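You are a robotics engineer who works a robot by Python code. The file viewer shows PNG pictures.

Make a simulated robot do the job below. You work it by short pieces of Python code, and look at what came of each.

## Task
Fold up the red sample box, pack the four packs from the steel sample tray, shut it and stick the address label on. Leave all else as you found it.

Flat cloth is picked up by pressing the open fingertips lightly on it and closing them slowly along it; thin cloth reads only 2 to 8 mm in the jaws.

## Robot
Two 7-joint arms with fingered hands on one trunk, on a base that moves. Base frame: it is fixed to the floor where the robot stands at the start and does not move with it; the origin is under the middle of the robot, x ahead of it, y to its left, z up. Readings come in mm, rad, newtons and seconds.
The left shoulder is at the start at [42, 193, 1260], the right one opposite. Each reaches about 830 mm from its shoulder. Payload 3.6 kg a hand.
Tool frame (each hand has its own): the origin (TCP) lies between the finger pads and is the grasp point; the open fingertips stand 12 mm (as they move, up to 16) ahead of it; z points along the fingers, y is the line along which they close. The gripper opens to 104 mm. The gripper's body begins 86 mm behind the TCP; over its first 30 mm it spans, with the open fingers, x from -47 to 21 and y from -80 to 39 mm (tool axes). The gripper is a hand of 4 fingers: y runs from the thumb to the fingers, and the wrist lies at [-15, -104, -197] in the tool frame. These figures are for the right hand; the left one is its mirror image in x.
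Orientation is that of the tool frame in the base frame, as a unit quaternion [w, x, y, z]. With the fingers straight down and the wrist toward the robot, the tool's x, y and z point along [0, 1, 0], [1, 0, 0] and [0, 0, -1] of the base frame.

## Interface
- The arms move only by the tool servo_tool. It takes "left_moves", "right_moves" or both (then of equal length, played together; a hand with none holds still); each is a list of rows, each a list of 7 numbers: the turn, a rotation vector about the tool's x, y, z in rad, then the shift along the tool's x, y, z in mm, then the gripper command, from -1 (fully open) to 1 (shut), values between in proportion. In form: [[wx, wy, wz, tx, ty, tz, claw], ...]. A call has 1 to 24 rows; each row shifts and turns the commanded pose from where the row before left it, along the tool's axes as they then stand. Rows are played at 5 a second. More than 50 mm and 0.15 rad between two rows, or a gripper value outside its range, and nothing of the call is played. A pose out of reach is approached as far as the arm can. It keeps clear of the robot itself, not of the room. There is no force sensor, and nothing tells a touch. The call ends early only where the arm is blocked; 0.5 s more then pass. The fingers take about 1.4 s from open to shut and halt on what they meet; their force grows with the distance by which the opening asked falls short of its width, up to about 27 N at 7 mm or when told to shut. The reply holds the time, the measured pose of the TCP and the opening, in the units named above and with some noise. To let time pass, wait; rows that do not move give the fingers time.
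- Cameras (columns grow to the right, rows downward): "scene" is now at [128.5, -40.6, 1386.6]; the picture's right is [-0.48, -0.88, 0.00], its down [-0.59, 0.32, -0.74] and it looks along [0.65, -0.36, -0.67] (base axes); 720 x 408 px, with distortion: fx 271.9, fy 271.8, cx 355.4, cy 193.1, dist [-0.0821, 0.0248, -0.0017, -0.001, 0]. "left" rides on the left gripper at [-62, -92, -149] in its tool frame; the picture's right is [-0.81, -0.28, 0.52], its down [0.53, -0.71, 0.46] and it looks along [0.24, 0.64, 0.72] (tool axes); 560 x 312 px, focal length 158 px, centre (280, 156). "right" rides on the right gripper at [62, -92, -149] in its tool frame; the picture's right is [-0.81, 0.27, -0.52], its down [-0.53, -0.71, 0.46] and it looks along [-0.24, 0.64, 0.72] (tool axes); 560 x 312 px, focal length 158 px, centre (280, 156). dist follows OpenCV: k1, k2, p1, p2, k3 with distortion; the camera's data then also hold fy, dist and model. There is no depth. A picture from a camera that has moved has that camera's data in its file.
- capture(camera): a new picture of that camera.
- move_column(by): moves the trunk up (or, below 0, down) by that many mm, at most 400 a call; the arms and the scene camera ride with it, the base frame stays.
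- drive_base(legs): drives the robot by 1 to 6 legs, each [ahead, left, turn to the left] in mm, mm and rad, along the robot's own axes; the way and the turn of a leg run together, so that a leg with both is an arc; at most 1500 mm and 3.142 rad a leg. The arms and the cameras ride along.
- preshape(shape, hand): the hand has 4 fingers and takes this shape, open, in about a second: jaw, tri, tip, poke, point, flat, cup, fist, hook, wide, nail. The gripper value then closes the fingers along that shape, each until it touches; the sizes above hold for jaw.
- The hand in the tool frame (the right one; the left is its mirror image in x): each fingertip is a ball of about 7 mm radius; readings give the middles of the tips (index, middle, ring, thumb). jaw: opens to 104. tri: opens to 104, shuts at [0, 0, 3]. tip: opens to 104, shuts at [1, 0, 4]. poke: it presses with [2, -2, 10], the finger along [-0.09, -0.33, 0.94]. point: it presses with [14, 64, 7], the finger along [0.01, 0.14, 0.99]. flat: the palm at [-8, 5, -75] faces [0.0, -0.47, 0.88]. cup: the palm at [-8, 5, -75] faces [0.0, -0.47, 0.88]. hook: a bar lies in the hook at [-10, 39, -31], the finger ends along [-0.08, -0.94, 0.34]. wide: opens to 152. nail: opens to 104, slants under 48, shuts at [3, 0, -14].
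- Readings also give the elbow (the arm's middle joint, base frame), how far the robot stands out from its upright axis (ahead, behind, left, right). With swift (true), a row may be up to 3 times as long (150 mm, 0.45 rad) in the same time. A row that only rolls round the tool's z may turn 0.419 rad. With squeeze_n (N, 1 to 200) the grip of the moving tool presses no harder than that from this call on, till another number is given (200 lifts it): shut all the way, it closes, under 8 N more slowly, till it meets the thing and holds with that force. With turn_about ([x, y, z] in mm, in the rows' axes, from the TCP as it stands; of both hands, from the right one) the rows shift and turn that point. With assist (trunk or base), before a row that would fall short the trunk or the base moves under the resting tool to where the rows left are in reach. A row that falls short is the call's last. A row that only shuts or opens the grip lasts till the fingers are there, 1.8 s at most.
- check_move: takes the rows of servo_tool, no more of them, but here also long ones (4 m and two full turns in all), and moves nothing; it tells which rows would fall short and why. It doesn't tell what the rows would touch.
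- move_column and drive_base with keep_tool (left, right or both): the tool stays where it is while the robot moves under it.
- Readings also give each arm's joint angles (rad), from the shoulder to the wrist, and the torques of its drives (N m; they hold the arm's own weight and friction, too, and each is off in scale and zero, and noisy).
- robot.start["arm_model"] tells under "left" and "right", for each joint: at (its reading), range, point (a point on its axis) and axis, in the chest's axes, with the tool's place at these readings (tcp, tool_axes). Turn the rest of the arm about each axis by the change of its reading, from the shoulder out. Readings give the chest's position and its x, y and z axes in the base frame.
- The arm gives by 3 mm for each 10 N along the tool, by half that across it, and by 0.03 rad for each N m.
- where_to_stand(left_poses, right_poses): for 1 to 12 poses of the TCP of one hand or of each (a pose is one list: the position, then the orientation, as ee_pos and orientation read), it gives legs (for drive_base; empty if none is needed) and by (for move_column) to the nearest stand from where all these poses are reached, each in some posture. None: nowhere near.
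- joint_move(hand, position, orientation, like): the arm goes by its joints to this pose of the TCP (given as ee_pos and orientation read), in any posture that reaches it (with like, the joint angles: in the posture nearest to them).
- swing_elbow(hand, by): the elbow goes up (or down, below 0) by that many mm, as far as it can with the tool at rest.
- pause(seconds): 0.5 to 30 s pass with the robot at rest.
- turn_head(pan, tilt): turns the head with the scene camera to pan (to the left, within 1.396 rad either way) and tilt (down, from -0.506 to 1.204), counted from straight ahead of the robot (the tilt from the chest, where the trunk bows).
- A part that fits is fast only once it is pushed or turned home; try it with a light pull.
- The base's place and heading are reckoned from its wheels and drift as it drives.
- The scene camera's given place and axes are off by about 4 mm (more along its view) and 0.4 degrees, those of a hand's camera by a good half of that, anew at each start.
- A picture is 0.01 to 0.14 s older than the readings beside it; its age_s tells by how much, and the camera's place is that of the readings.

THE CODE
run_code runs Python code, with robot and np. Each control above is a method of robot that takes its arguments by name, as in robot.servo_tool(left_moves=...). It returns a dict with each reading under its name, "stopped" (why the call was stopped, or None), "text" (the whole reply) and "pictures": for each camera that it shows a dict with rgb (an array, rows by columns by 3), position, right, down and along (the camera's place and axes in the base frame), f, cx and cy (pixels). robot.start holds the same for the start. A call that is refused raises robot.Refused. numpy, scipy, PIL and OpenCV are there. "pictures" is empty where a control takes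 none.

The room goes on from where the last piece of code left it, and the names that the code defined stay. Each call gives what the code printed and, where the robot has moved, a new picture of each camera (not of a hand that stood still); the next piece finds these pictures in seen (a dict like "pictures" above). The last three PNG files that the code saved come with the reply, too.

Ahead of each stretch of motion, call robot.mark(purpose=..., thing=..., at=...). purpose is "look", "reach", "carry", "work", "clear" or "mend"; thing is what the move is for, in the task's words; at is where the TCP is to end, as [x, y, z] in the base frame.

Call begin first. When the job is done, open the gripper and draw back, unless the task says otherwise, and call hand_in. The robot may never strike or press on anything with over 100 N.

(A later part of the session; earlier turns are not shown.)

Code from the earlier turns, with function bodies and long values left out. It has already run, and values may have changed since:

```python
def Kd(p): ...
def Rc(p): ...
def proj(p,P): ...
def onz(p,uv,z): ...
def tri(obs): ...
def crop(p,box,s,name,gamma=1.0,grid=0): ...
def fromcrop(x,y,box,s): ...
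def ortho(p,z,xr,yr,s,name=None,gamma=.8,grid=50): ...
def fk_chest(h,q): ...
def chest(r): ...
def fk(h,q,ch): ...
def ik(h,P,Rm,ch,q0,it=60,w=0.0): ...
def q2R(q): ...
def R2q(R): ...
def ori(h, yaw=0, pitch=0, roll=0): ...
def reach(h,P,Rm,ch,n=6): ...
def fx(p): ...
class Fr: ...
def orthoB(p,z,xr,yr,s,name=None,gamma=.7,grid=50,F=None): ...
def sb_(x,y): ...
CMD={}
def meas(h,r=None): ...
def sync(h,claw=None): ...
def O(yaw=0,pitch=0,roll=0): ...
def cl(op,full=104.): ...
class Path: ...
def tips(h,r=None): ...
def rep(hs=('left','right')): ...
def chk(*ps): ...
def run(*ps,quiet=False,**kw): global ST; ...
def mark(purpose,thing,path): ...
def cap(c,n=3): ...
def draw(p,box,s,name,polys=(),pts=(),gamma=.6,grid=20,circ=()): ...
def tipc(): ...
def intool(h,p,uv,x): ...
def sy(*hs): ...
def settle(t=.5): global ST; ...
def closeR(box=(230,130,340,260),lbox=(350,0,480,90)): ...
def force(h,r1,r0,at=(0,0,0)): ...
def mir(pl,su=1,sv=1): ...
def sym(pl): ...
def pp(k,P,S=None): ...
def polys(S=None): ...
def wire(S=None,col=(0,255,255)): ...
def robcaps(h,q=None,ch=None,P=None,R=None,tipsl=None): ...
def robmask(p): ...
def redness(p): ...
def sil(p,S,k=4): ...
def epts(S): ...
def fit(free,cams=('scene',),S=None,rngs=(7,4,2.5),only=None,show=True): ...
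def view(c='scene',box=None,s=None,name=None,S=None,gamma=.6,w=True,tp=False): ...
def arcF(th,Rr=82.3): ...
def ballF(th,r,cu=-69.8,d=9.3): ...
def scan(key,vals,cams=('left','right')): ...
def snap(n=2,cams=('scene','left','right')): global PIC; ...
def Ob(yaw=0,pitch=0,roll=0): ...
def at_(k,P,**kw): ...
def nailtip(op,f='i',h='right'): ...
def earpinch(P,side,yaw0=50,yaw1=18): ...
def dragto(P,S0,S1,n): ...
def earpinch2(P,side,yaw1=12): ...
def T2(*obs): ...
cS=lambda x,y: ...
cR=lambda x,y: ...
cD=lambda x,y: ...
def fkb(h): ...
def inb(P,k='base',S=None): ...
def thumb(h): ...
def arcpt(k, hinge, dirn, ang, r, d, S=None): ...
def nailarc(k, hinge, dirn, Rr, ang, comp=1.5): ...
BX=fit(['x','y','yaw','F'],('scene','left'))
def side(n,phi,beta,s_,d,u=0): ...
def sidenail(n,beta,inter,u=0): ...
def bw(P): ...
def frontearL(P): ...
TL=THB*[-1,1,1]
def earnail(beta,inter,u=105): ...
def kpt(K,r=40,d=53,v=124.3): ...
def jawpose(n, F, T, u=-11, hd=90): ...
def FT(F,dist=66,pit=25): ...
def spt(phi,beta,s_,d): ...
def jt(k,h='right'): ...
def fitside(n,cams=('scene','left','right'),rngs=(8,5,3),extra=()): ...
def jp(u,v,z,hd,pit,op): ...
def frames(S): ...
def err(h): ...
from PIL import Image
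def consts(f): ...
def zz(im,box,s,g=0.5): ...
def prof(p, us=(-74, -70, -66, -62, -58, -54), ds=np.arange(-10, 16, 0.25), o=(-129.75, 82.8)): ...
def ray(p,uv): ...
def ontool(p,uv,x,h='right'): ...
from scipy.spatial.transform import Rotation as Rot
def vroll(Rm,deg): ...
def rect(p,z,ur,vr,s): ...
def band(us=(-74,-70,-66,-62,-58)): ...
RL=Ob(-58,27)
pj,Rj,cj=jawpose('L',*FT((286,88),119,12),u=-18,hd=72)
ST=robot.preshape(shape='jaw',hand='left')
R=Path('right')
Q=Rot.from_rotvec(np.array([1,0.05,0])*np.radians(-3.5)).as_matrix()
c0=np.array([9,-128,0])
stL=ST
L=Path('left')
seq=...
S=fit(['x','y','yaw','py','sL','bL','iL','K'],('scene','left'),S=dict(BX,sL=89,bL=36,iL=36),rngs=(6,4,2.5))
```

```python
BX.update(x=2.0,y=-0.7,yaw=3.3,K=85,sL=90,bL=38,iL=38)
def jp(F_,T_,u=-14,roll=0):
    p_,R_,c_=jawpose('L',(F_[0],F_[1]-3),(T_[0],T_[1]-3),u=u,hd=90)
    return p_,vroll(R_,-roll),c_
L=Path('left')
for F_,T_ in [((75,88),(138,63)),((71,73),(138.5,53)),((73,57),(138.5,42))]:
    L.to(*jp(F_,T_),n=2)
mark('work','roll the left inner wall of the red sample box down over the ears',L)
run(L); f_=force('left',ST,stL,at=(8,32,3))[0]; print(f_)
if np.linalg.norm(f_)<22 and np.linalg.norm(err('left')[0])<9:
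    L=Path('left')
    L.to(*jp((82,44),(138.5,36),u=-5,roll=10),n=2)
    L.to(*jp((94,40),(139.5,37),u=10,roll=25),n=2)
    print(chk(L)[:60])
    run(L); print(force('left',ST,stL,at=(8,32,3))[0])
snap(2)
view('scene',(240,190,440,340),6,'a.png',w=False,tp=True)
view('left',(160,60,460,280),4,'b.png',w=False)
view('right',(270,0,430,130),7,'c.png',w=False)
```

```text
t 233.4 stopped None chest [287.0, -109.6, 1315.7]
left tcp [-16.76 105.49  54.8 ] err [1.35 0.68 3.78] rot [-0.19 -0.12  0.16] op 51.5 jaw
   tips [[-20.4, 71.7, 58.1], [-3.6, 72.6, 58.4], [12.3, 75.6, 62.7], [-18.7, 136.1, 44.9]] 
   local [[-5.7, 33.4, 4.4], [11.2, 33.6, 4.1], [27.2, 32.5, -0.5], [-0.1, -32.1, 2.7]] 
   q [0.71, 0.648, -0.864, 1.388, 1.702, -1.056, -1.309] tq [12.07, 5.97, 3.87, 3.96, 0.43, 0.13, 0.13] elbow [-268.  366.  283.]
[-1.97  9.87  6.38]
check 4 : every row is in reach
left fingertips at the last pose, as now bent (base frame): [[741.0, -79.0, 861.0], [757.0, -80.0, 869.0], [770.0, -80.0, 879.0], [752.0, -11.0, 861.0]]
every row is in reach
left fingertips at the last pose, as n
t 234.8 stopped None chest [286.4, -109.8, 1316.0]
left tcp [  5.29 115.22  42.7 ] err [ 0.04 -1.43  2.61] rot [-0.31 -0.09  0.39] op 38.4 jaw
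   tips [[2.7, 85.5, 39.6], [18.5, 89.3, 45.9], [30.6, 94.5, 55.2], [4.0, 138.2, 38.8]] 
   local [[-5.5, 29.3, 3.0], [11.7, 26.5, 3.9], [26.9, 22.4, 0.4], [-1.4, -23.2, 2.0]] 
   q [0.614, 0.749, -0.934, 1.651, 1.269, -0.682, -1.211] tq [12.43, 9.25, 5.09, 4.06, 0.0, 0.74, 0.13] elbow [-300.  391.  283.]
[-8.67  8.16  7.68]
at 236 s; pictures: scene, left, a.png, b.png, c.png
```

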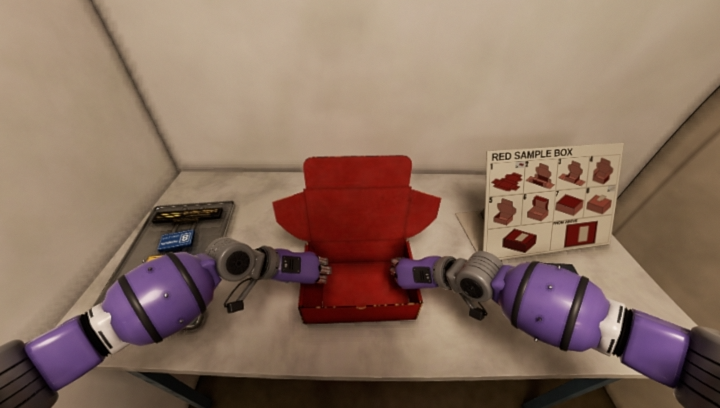

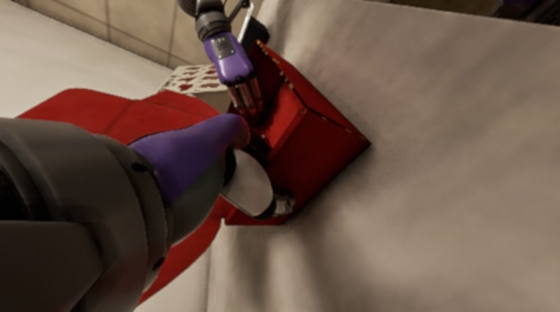

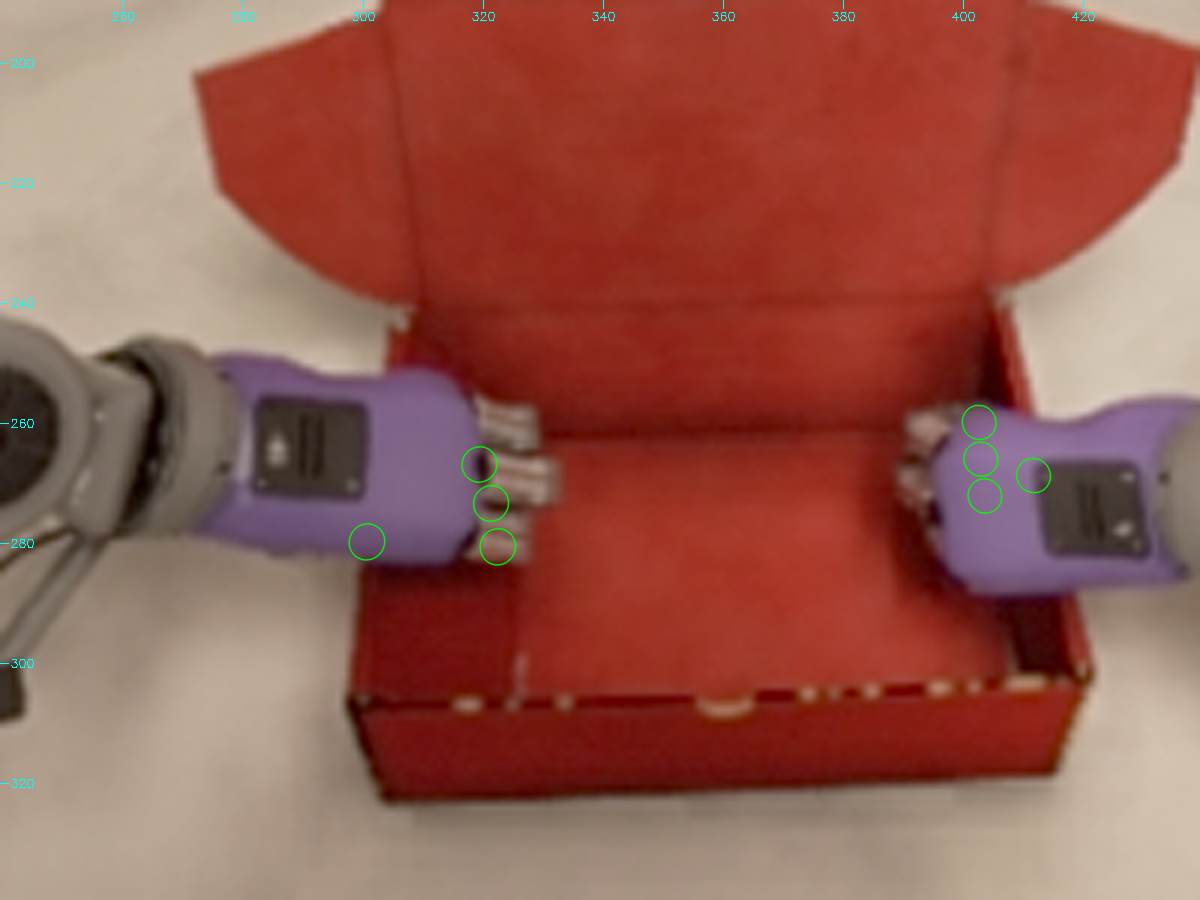

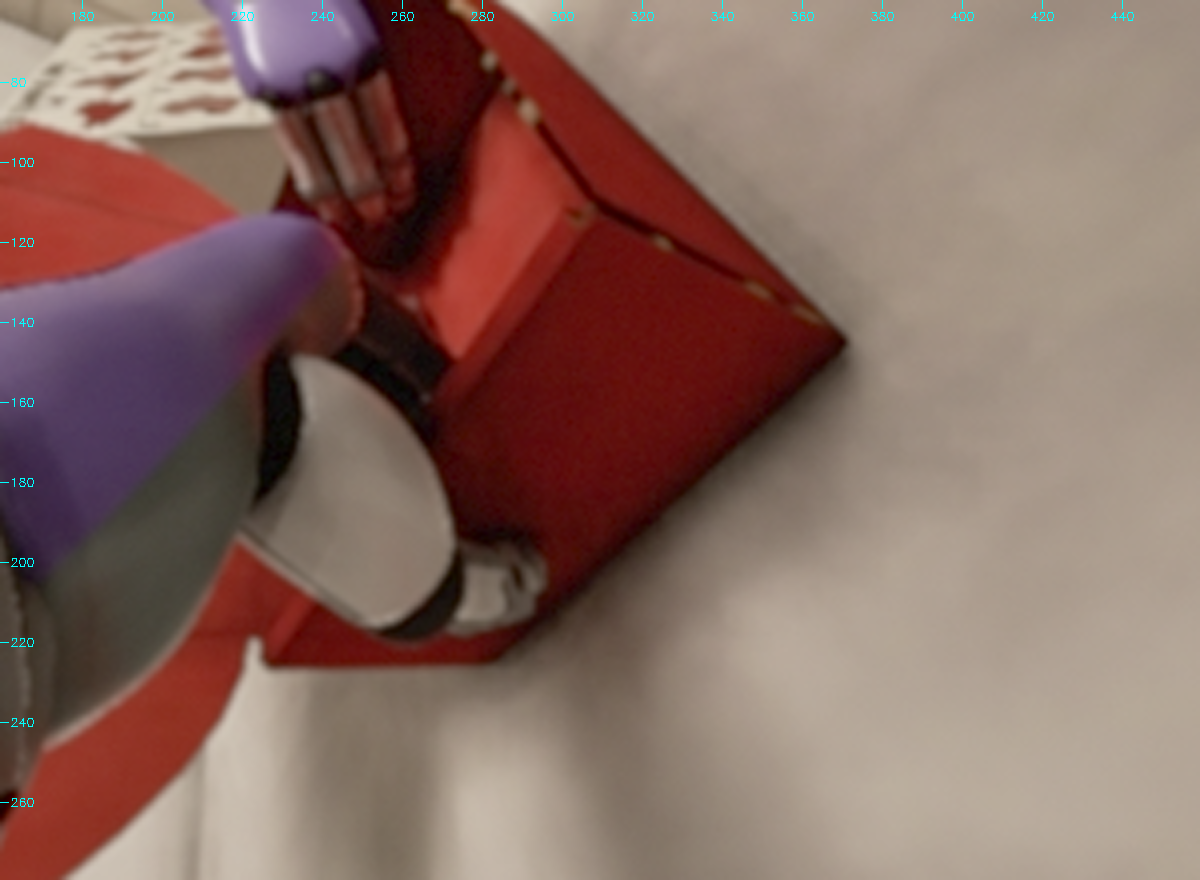

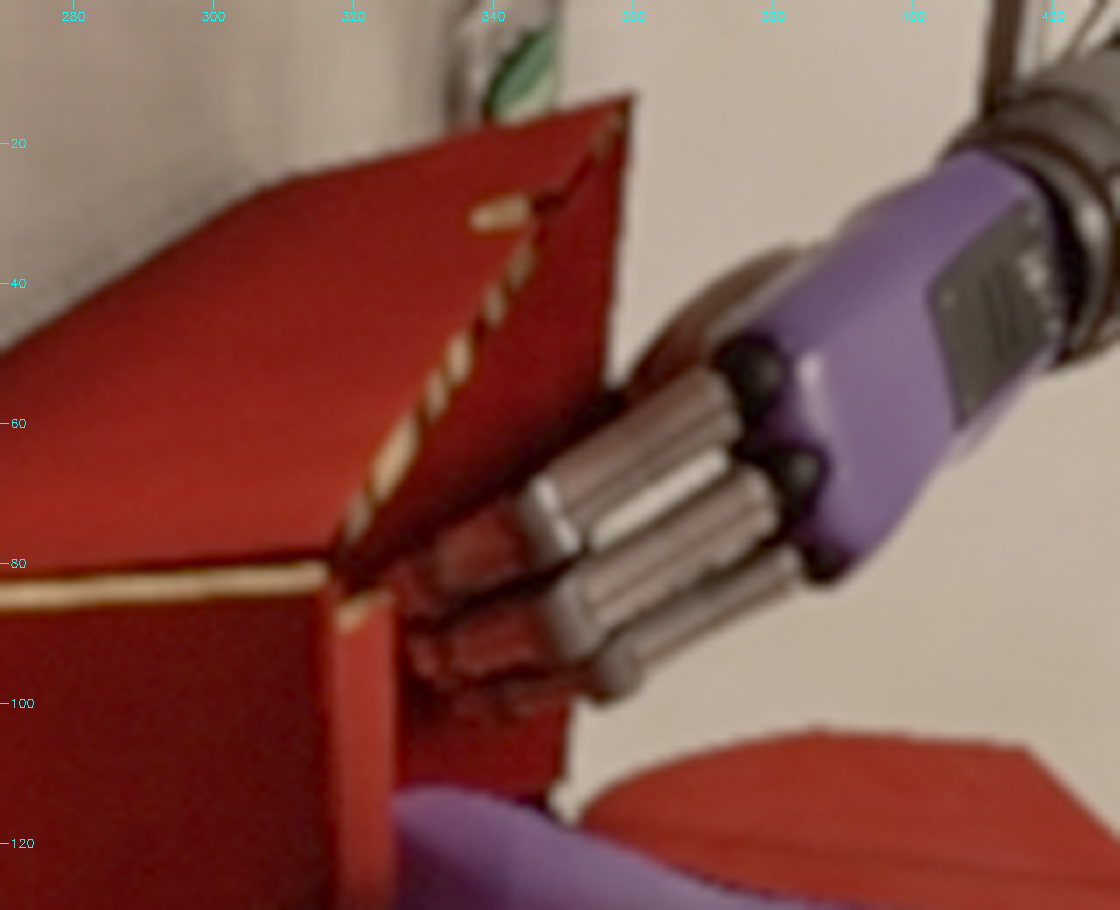

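```python
L=Path('left')
RL45=vroll(Ob(-90,2),-45)
L.to(bw([31,124.5,37]),RL45,cl(20),n=4)
L.to(bw([31,125.5,24]),n=3)
print(chk(L)[:60])
mark('work','press the top of the left inner wall of the red sample box down',L)
run(L); st2=ST; snap(2); P4=dict(PIC)
L=Path('left'); L.by((0,0,-2),c=cl(14),n=1).wait(1)
for o in (10.5,7,3.5):
    L.to(c=cl(o),n=1).wait(1)
L.by((0,0,-5),n=2).wait(1)
mark('work','press the left inner wall of the red sample box out against the ears and home',L)
run(L); print(force('left',ST,stL,at=(-12,8,-80))[0])
snap(3)
box=(205,55,285,145)
Image.fromarray(np.hstack([zz(P4['left']['rgb'],box,9),zz(PIC['left']['rgb'],box,9)])).save('a.png')
box=(280,230,350,330)
Image.fromarray(np.hstack([zz(P4['scene']['rgb'],box,9),zz(PIC['scene']['rgb'],box,9)])).save('b.png')
```

```text
check 7 : every row is in reach
left fingertips at the last pose, as now bent (base frame): [[765.0, -60.0, 845.0], [778.0, -59.0, 857.0], [787.0, -57.0, 870.0], [771.0, -19.0, 848.0]]
every row is in reach
left fingertips at the last pose, as n
t 237.5 stopped None chest [285.7, -109.7, 1315.4]
left tcp [ 24.64 122.95  36.1 ] err [-1.08 -3.43 10.8 ] rot [-0.9  -0.44 -0.25] op 21.7 jaw
   tips [[23.8, 103.2, 29.2], [35.6, 105.6, 43.0], [44.2, 109.0, 55.9], [26.2, 134.3, 35.1]] 
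   local [[-6.4, 19.4, 4.4], [11.7, 17.9, 3.1], [27.1, 15.3, 0.2], [0.9, -11.3, 1.7]] 
   q [0.482, 0.752, -0.927, 1.656, 1.019, -0.339, -1.304] tq [7.06, 13.82, 3.03, -2.42, -0.55, -1.2, 0.16] elbow [-329.  393.  268.]
t 240.2 stopped None chest [285.3, -109.7, 1315.0]
left tcp [ 25.26 122.82  34.  ] err [-0.46 -3.56 15.7 ] rot [-0.81 -0.06  0.04] op 19.1 jaw
   tips [[24.3, 107.6, 28.4], [34.3, 107.8, 41.8], [44.9, 110.2, 53.2], [26.9, 133.2, 33.7]] 
   local [[-5.4, 14.9, 3.3], [11.1, 15.6, 0.9], [26.8, 14.0, 0.4], [1.5, -10.3, 1.3]] 
   q [0.485, 0.749, -0.929, 1.646, 1.023, -0.34, -1.302] tq [2.02, 12.98, 0.5, -5.06, -0.66, -2.63, 0.16] elbow [-332.  391.  268.]
[-9.01  5.96 29.29]
at 240 s; pictures: scene, left, a.png, b.png
```

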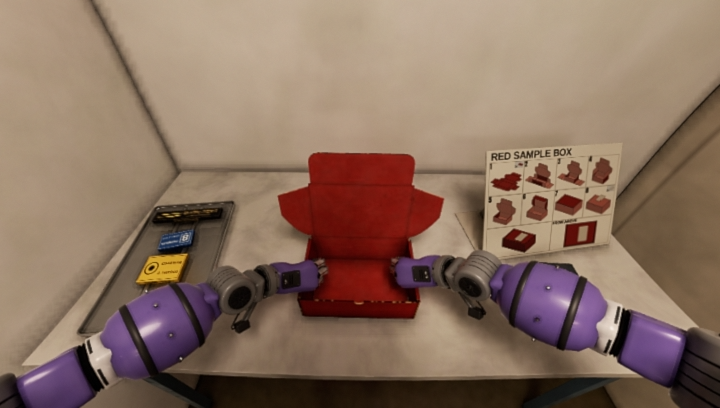

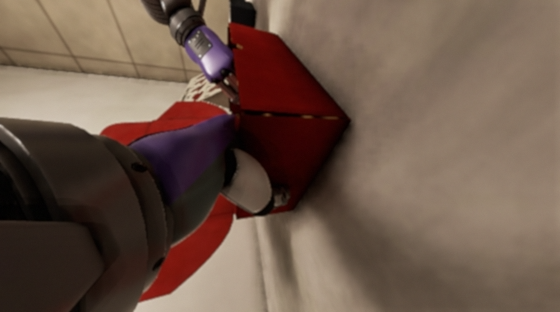

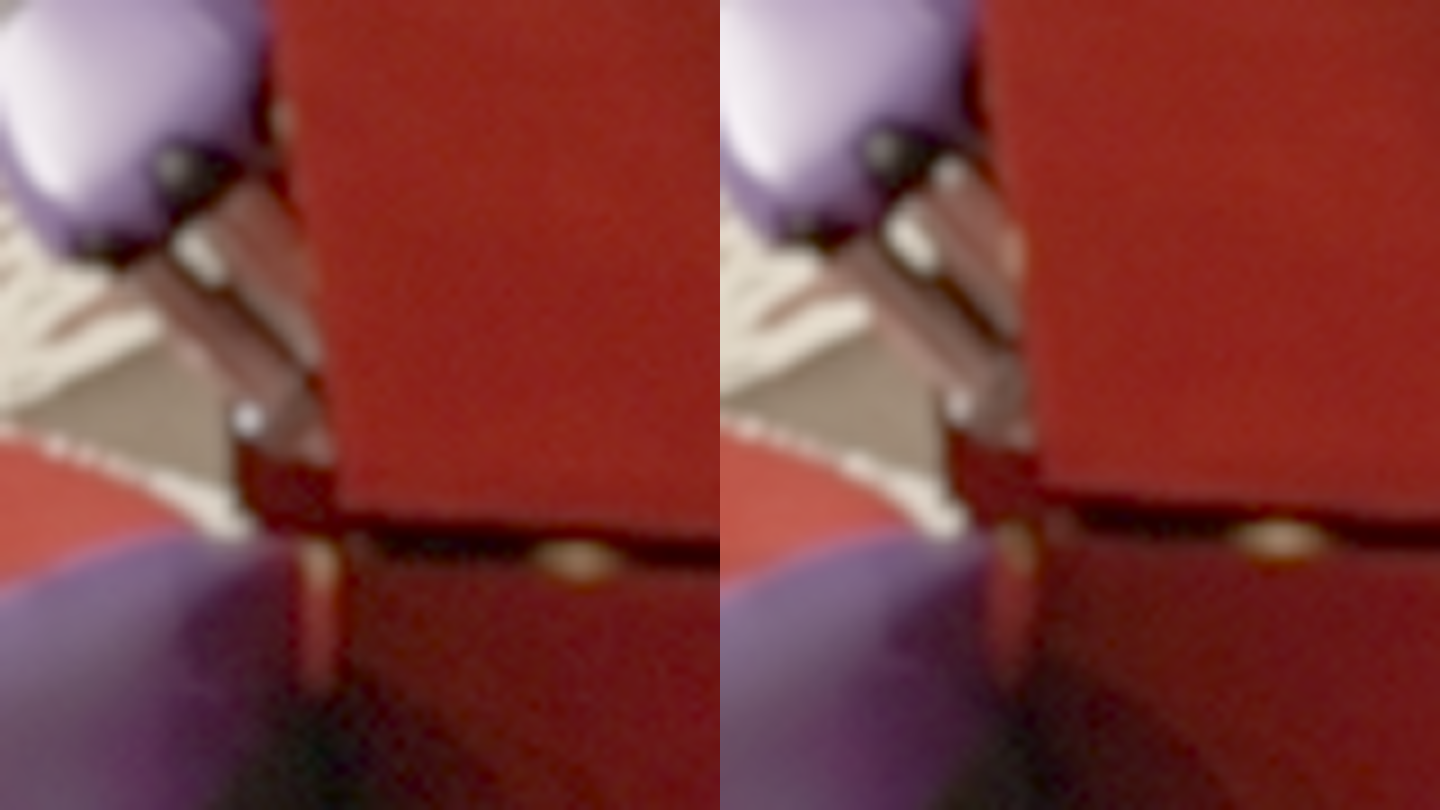

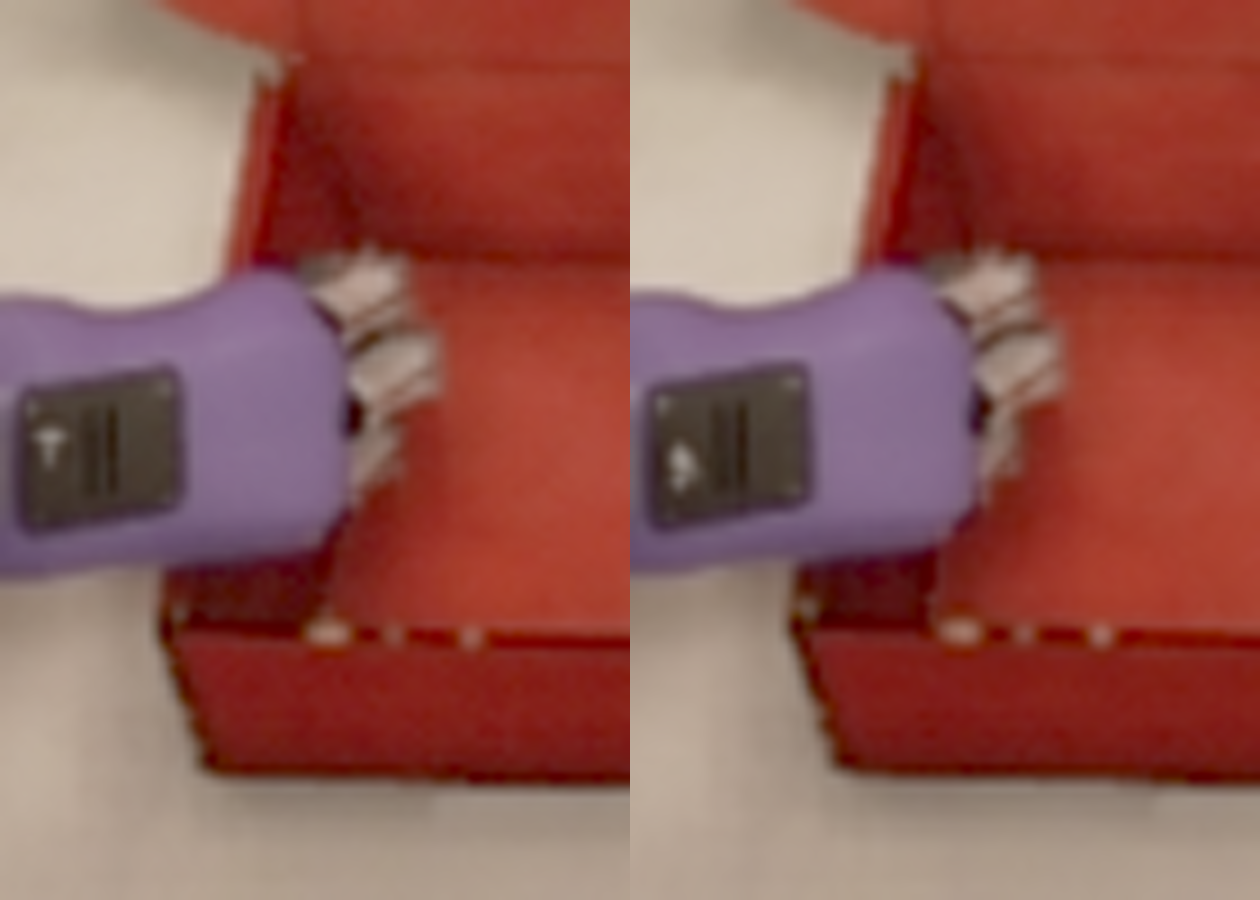

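```python
L=Path('left'); L.by((0,0,10),c=1,n=4).wait(2)
mark('work','press the left inner wall of the red sample box out against the ears',L)
run(L,squeeze_n=200); print(force('left',ST,stL,at=(-12,8,-80))[0])
snap(3)
box=(205,55,285,145)
Image.fromarray(np.hstack([zz(P4['left']['rgb'],box,9),zz(PIC['left']['rgb'],box,9)])).save('a.png')
box=(280,230,350,330)
Image.fromarray(np.hstack([zz(P4['scene']['rgb'],box,9),zz(PIC['scene']['rgb'],box,9)])).save('b.png')
```

```text
t 241.7 stopped None chest [286.2, -110.6, 1315.3]
left tcp [ 26.63 124.98  34.5 ] err [ 0.9  -1.39  6.2 ] rot [-0.09  0.25  0.35] op 11.8 jaw
   tips [[25.2, 114.6, 28.5], [38.0, 113.7, 40.3], [46.7, 113.3, 54.8], [27.2, 133.0, 35.8]] 
   local [[-5.7, 10.2, 3.2], [11.6, 11.9, 3.8], [28.0, 13.0, -0.4], [1.7, -8.0, -0.5]] 
   q [0.475, 0.749, -0.908, 1.663, 0.983, -0.37, -1.271] tq [10.41, 10.69, 4.04, 2.43, -0.13, 0.6, 0.08] elbow [-331.  391.  267.]
[-14.72  11.06  13.  ]
at 242 s; pictures: scene, left, a.png, b.png
```

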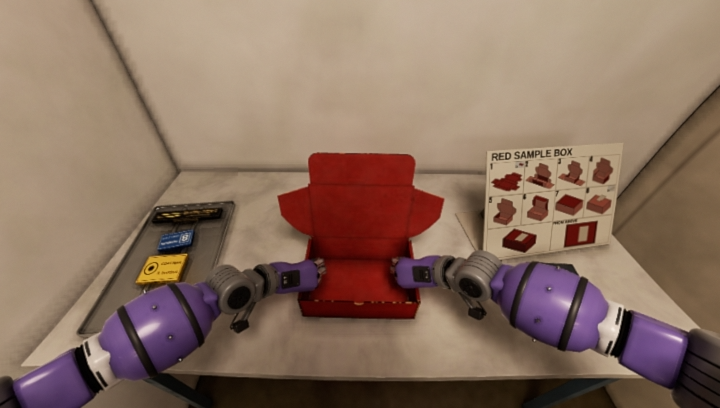

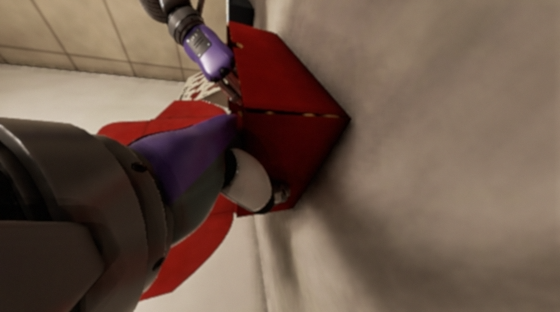

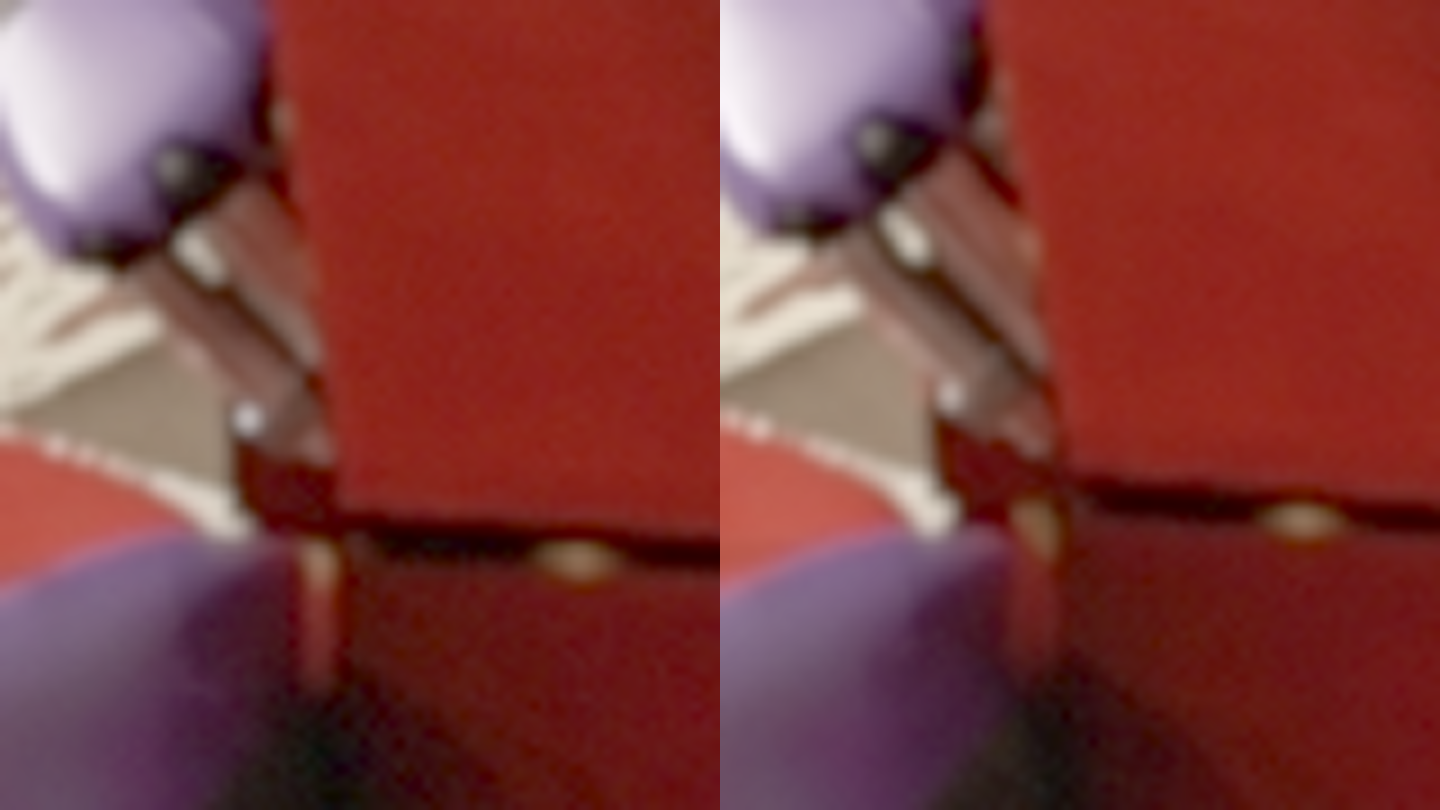

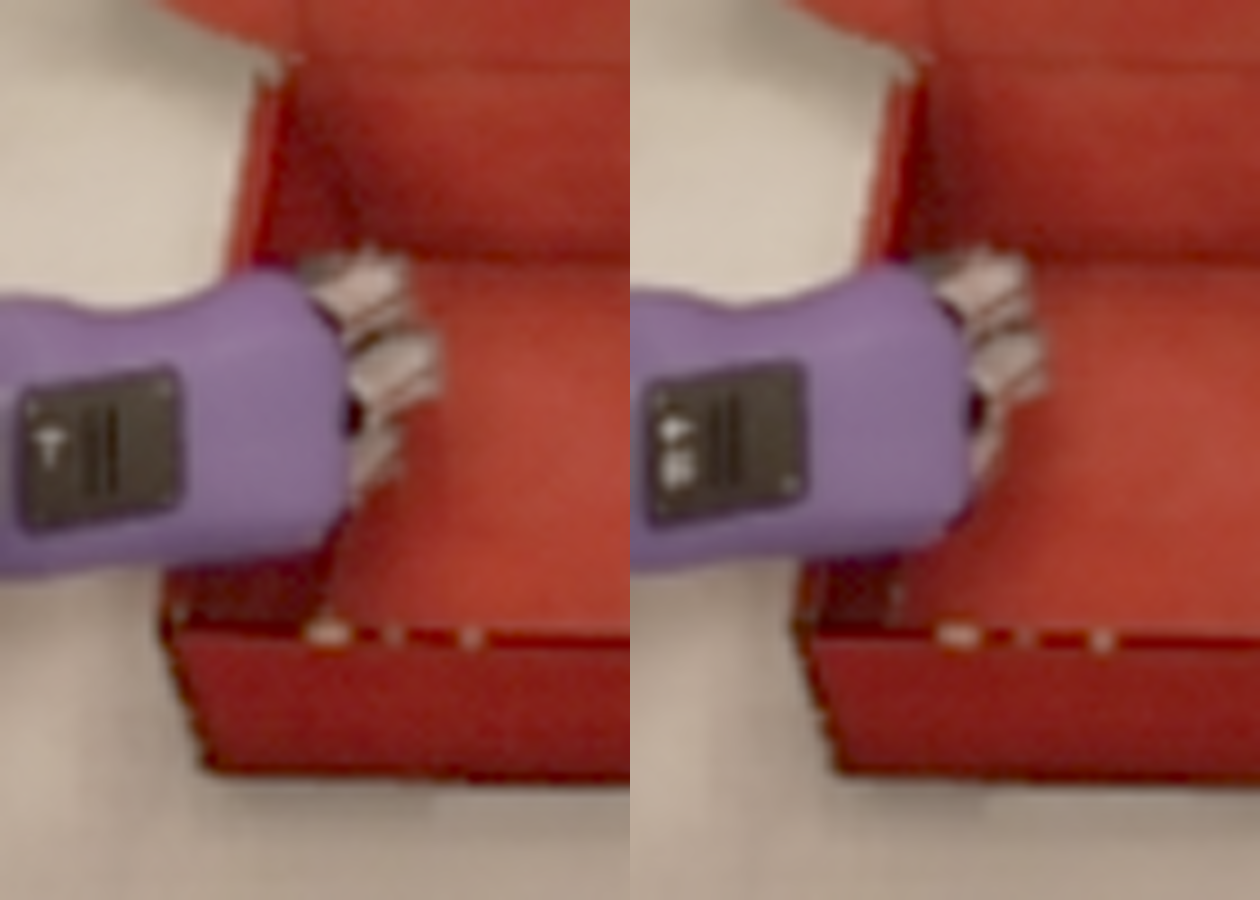

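```python
P5=dict(PIC)
L=Path('left'); L.by((0,0,-11),c=cl(5),n=4).wait(1)
mark('work','press the top of the left inner wall of the red sample box down until its tabs click',L)
run(L); print(force('left',ST,stL,at=(-12,8,-80))[0])
snap(3)
box=(220,95,260,145)
Image.fromarray(np.hstack([zz(P5['left']['rgb'],box,16),zz(PIC['left']['rgb'],box,16)])).save('a.png')
box=(280,230,350,330)
Image.fromarray(np.hstack([zz(P5['scene']['rgb'],box,9),zz(PIC['scene']['rgb'],box,9)])).save('b.png')
box=(320,0,400,110)
Image.fromarray(np.hstack([zz(P5['right']['rgb'],box,9),zz(PIC['right']['rgb'],box,9)])).save('c.png')
```

```text
t 243.2 stopped None chest [284.9, -109.6, 1315.1]
left tcp [ 24.85 125.59  31.9 ] err [-0.87 -0.79 14.6 ] rot [-0.45  0.48  0.58] op 11.7 jaw
   tips [[23.5, 115.1, 26.0], [34.8, 114.1, 38.2], [44.0, 113.5, 52.9], [25.9, 133.3, 33.3]] 
   local [[-5.7, 10.2, 3.2], [10.9, 12.1, 2.4], [27.7, 13.6, -1.6], [2.1, -7.6, -0.2]] 
   q [0.48, 0.744, -0.916, 1.648, 0.998, -0.358, -1.278] tq [2.76, 8.57, 0.43, -4.25, -0.67, -2.1, 0.04] elbow [-330.  389.  269.]
[-17.16  15.05  35.  ]
at 243 s; pictures: scene, a.png, b.png, c.png
```

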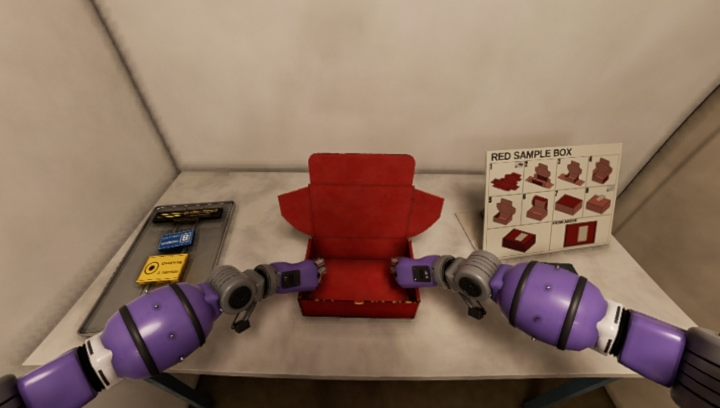

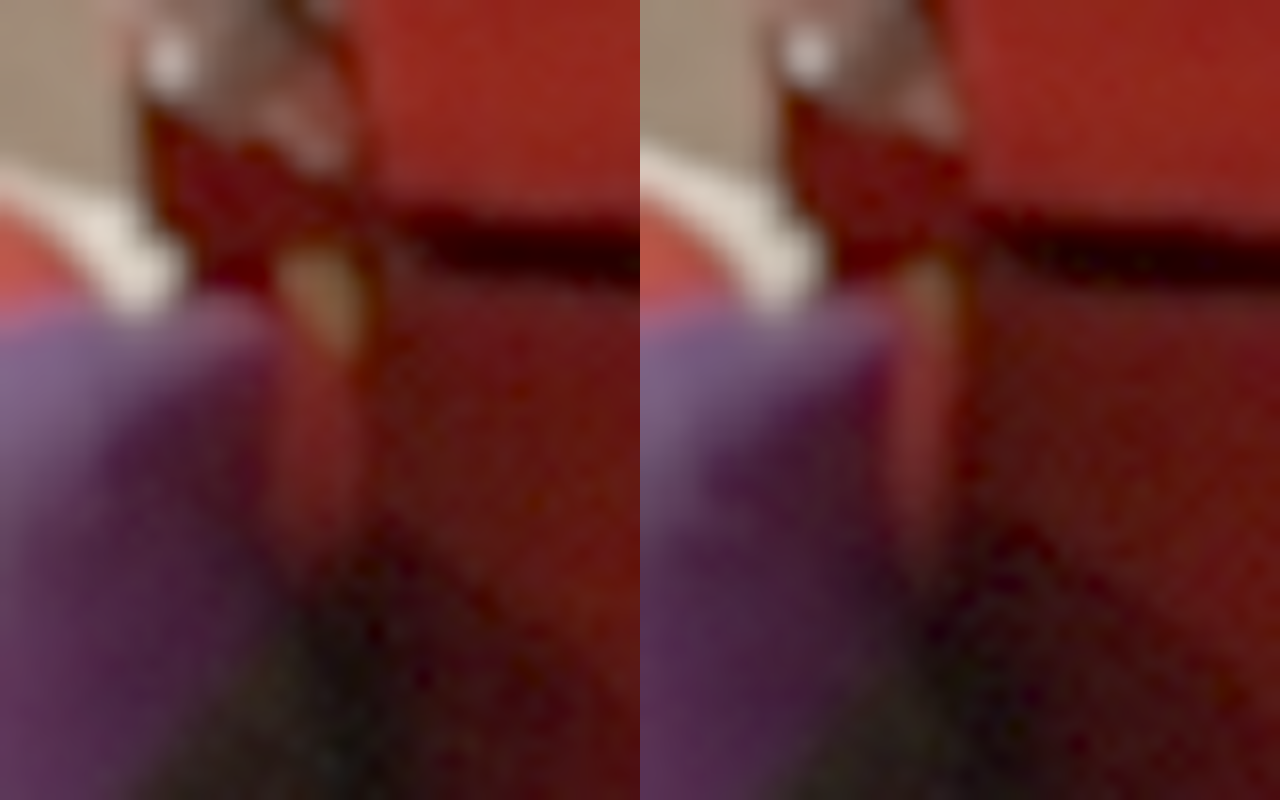

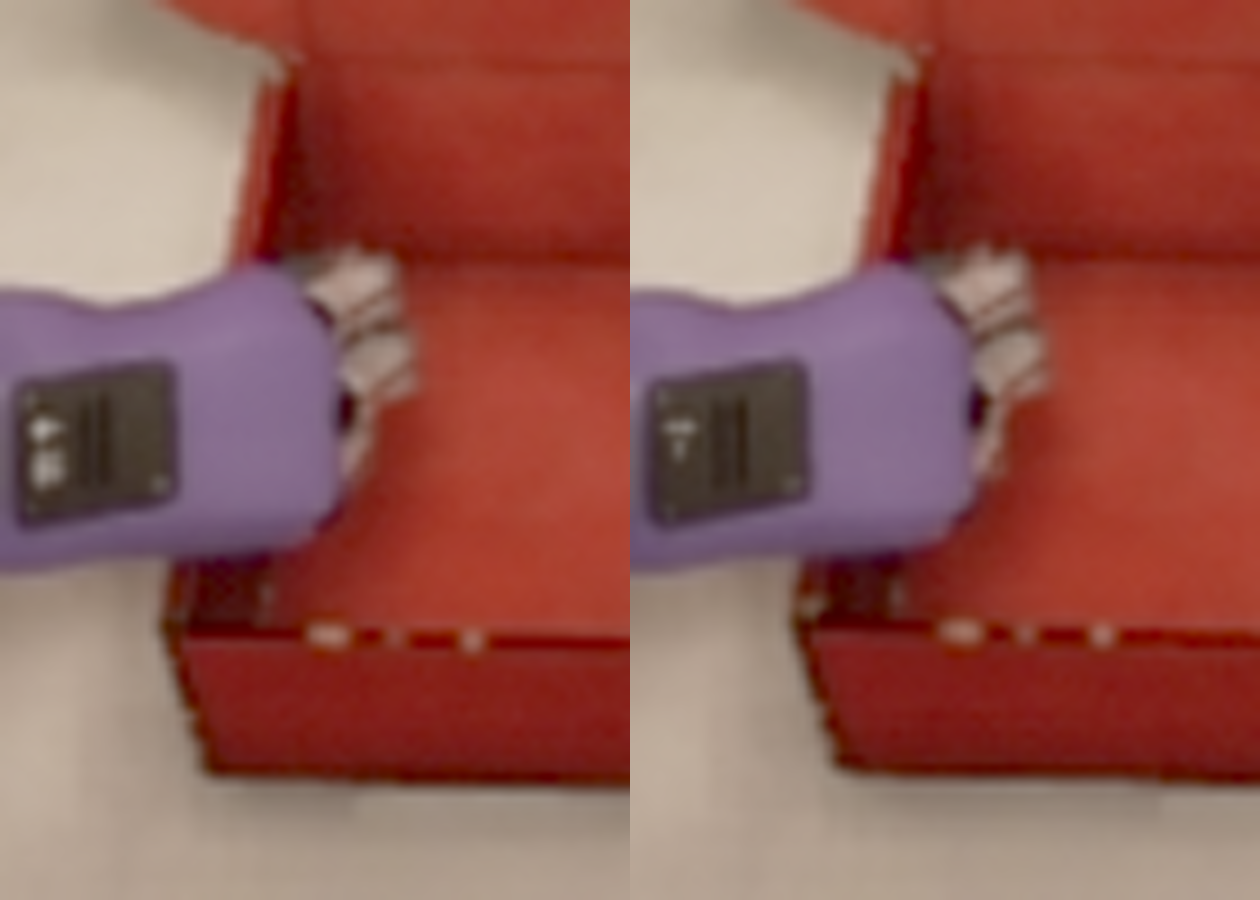

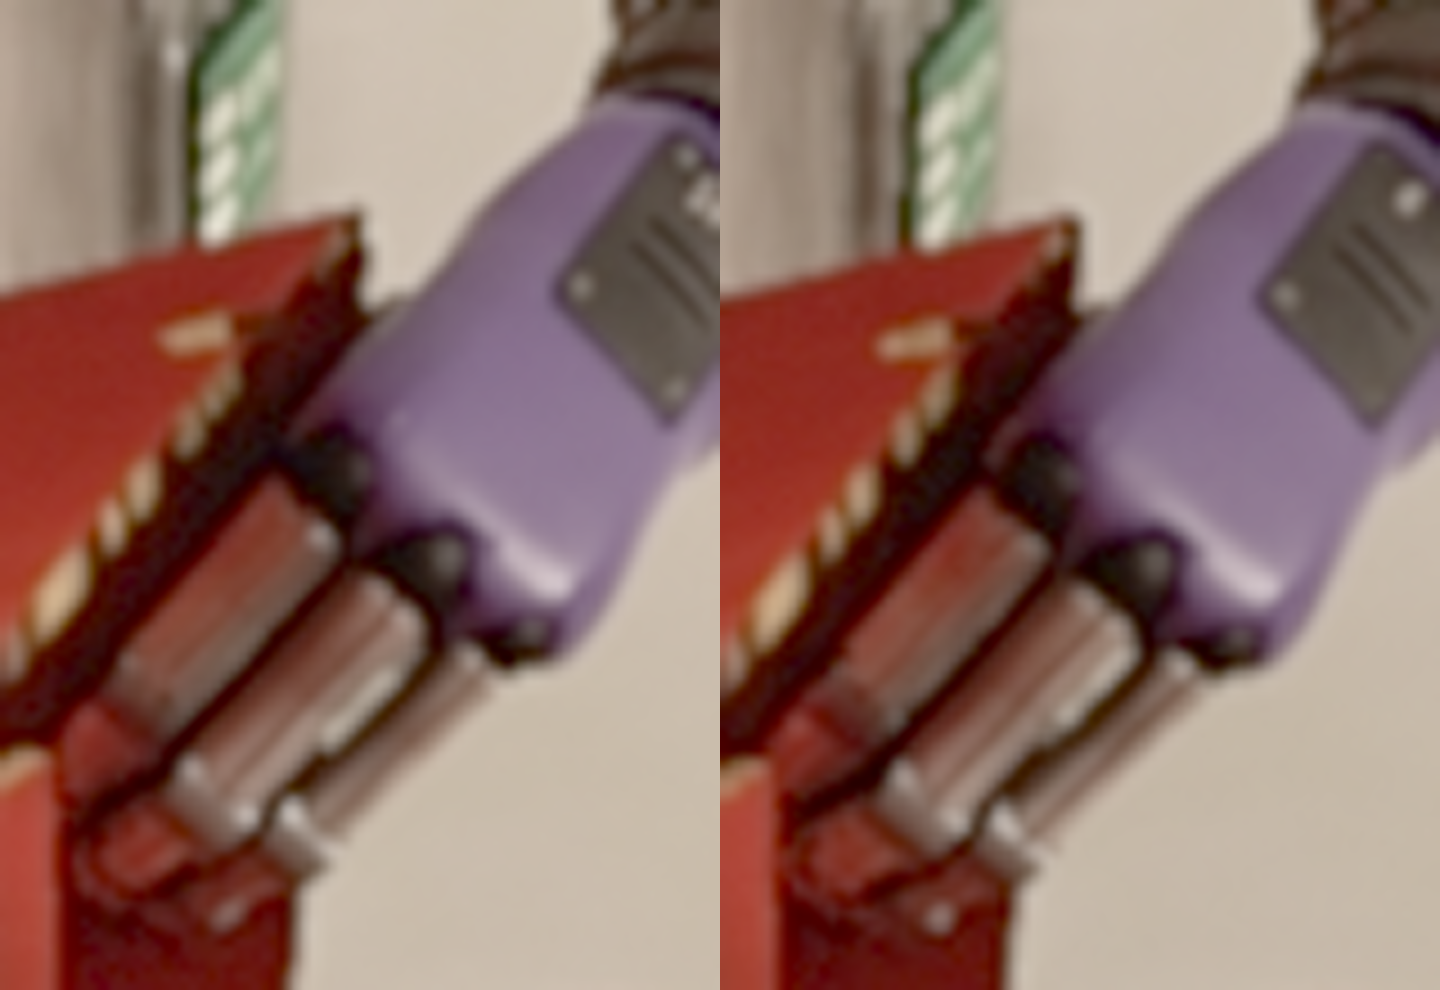

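```python
L=Path('left'); R=Path('right')
print(L.p,R.p)
L.by((0,0,6),c=cl(22),n=2).by((0,0,22),c=cl(48),n=3)
R.by((0,0,3),c=cl(22),n=2).by((0,0,20),c=cl(48),n=3)
mark('clear','side walls of the red sample box',L)
run(L,R,squeeze_n=200)
snap(3)
BX.update(sL=90,bL=90,iL=90,sR=90,bR=90,iR=90,eFL=90,eKL=90,eFR=90,eKR=90,yaw=0,x=8)
S=fit(['x','y','yaw','K','F','lid'],('scene',),S=dict(BX),rngs=(8,5,3))
view('scene',(270,220,450,330),7,'a.png',w=False)
view('scene',(250,140,470,340),5,'b.png',S=S)
```

```text
[ 25.72 126.38  17.3 ] [  38.57 -121.42   21.99]
t 245.4 stopped None chest [286.5, -110.3, 1314.1]
left tcp [ 23.43 126.53  47.7 ] err [-2.29  0.16  2.4 ] rot [-0.07 -0.01  0.35] op 47.2 jaw
   tips [[23.4, 95.5, 41.3], [34.9, 96.0, 53.2], [44.4, 95.5, 68.5], [24.5, 158.1, 44.2]] 
   local [[-6.0, 30.8, 4.2], [10.6, 31.1, 3.9], [28.1, 32.4, -0.2], [-0.3, -31.6, 3.5]] 
   q [0.464, 0.768, -0.883, 1.712, 0.948, -0.394, -1.23] tq [10.56, 8.15, 4.42, 5.21, 0.24, 0.96, 0.16] elbow [-332.  397.  268.]
right tcp [  39.11 -123.39   45.3 ] err [ 0.54 -1.97  0.31] rot [-0.14 -0.22  0.33] op 48.8 jaw
   tips [[35.0, -92.6, 34.4], [47.1, -90.5, 46.2], [54.4, -89.1, 60.4], [43.8, -155.4, 47.7]] 
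   local [[5.6, 32.2, 4.0], [-11.4, 31.6, 4.2], [-26.6, 30.5, -0.6], [0.1, -32.3, 2.4]] 
   q [0.724, 0.84, -1.187, 1.688, 0.915, -0.401, -1.143] tq [6.85, 7.05, 3.54, 4.37, 0.14, 0.65, 0.17] elbow [-278. -403.  310.]
{'x': 8.8, 'y': -13.9, 'yaw': 0.1, 'K': 84.7, 'F': 82.4, 'lid': -2.8} n [294] med 0.22
at 246 s; pictures: scene, right, left, a.png, b.png
```

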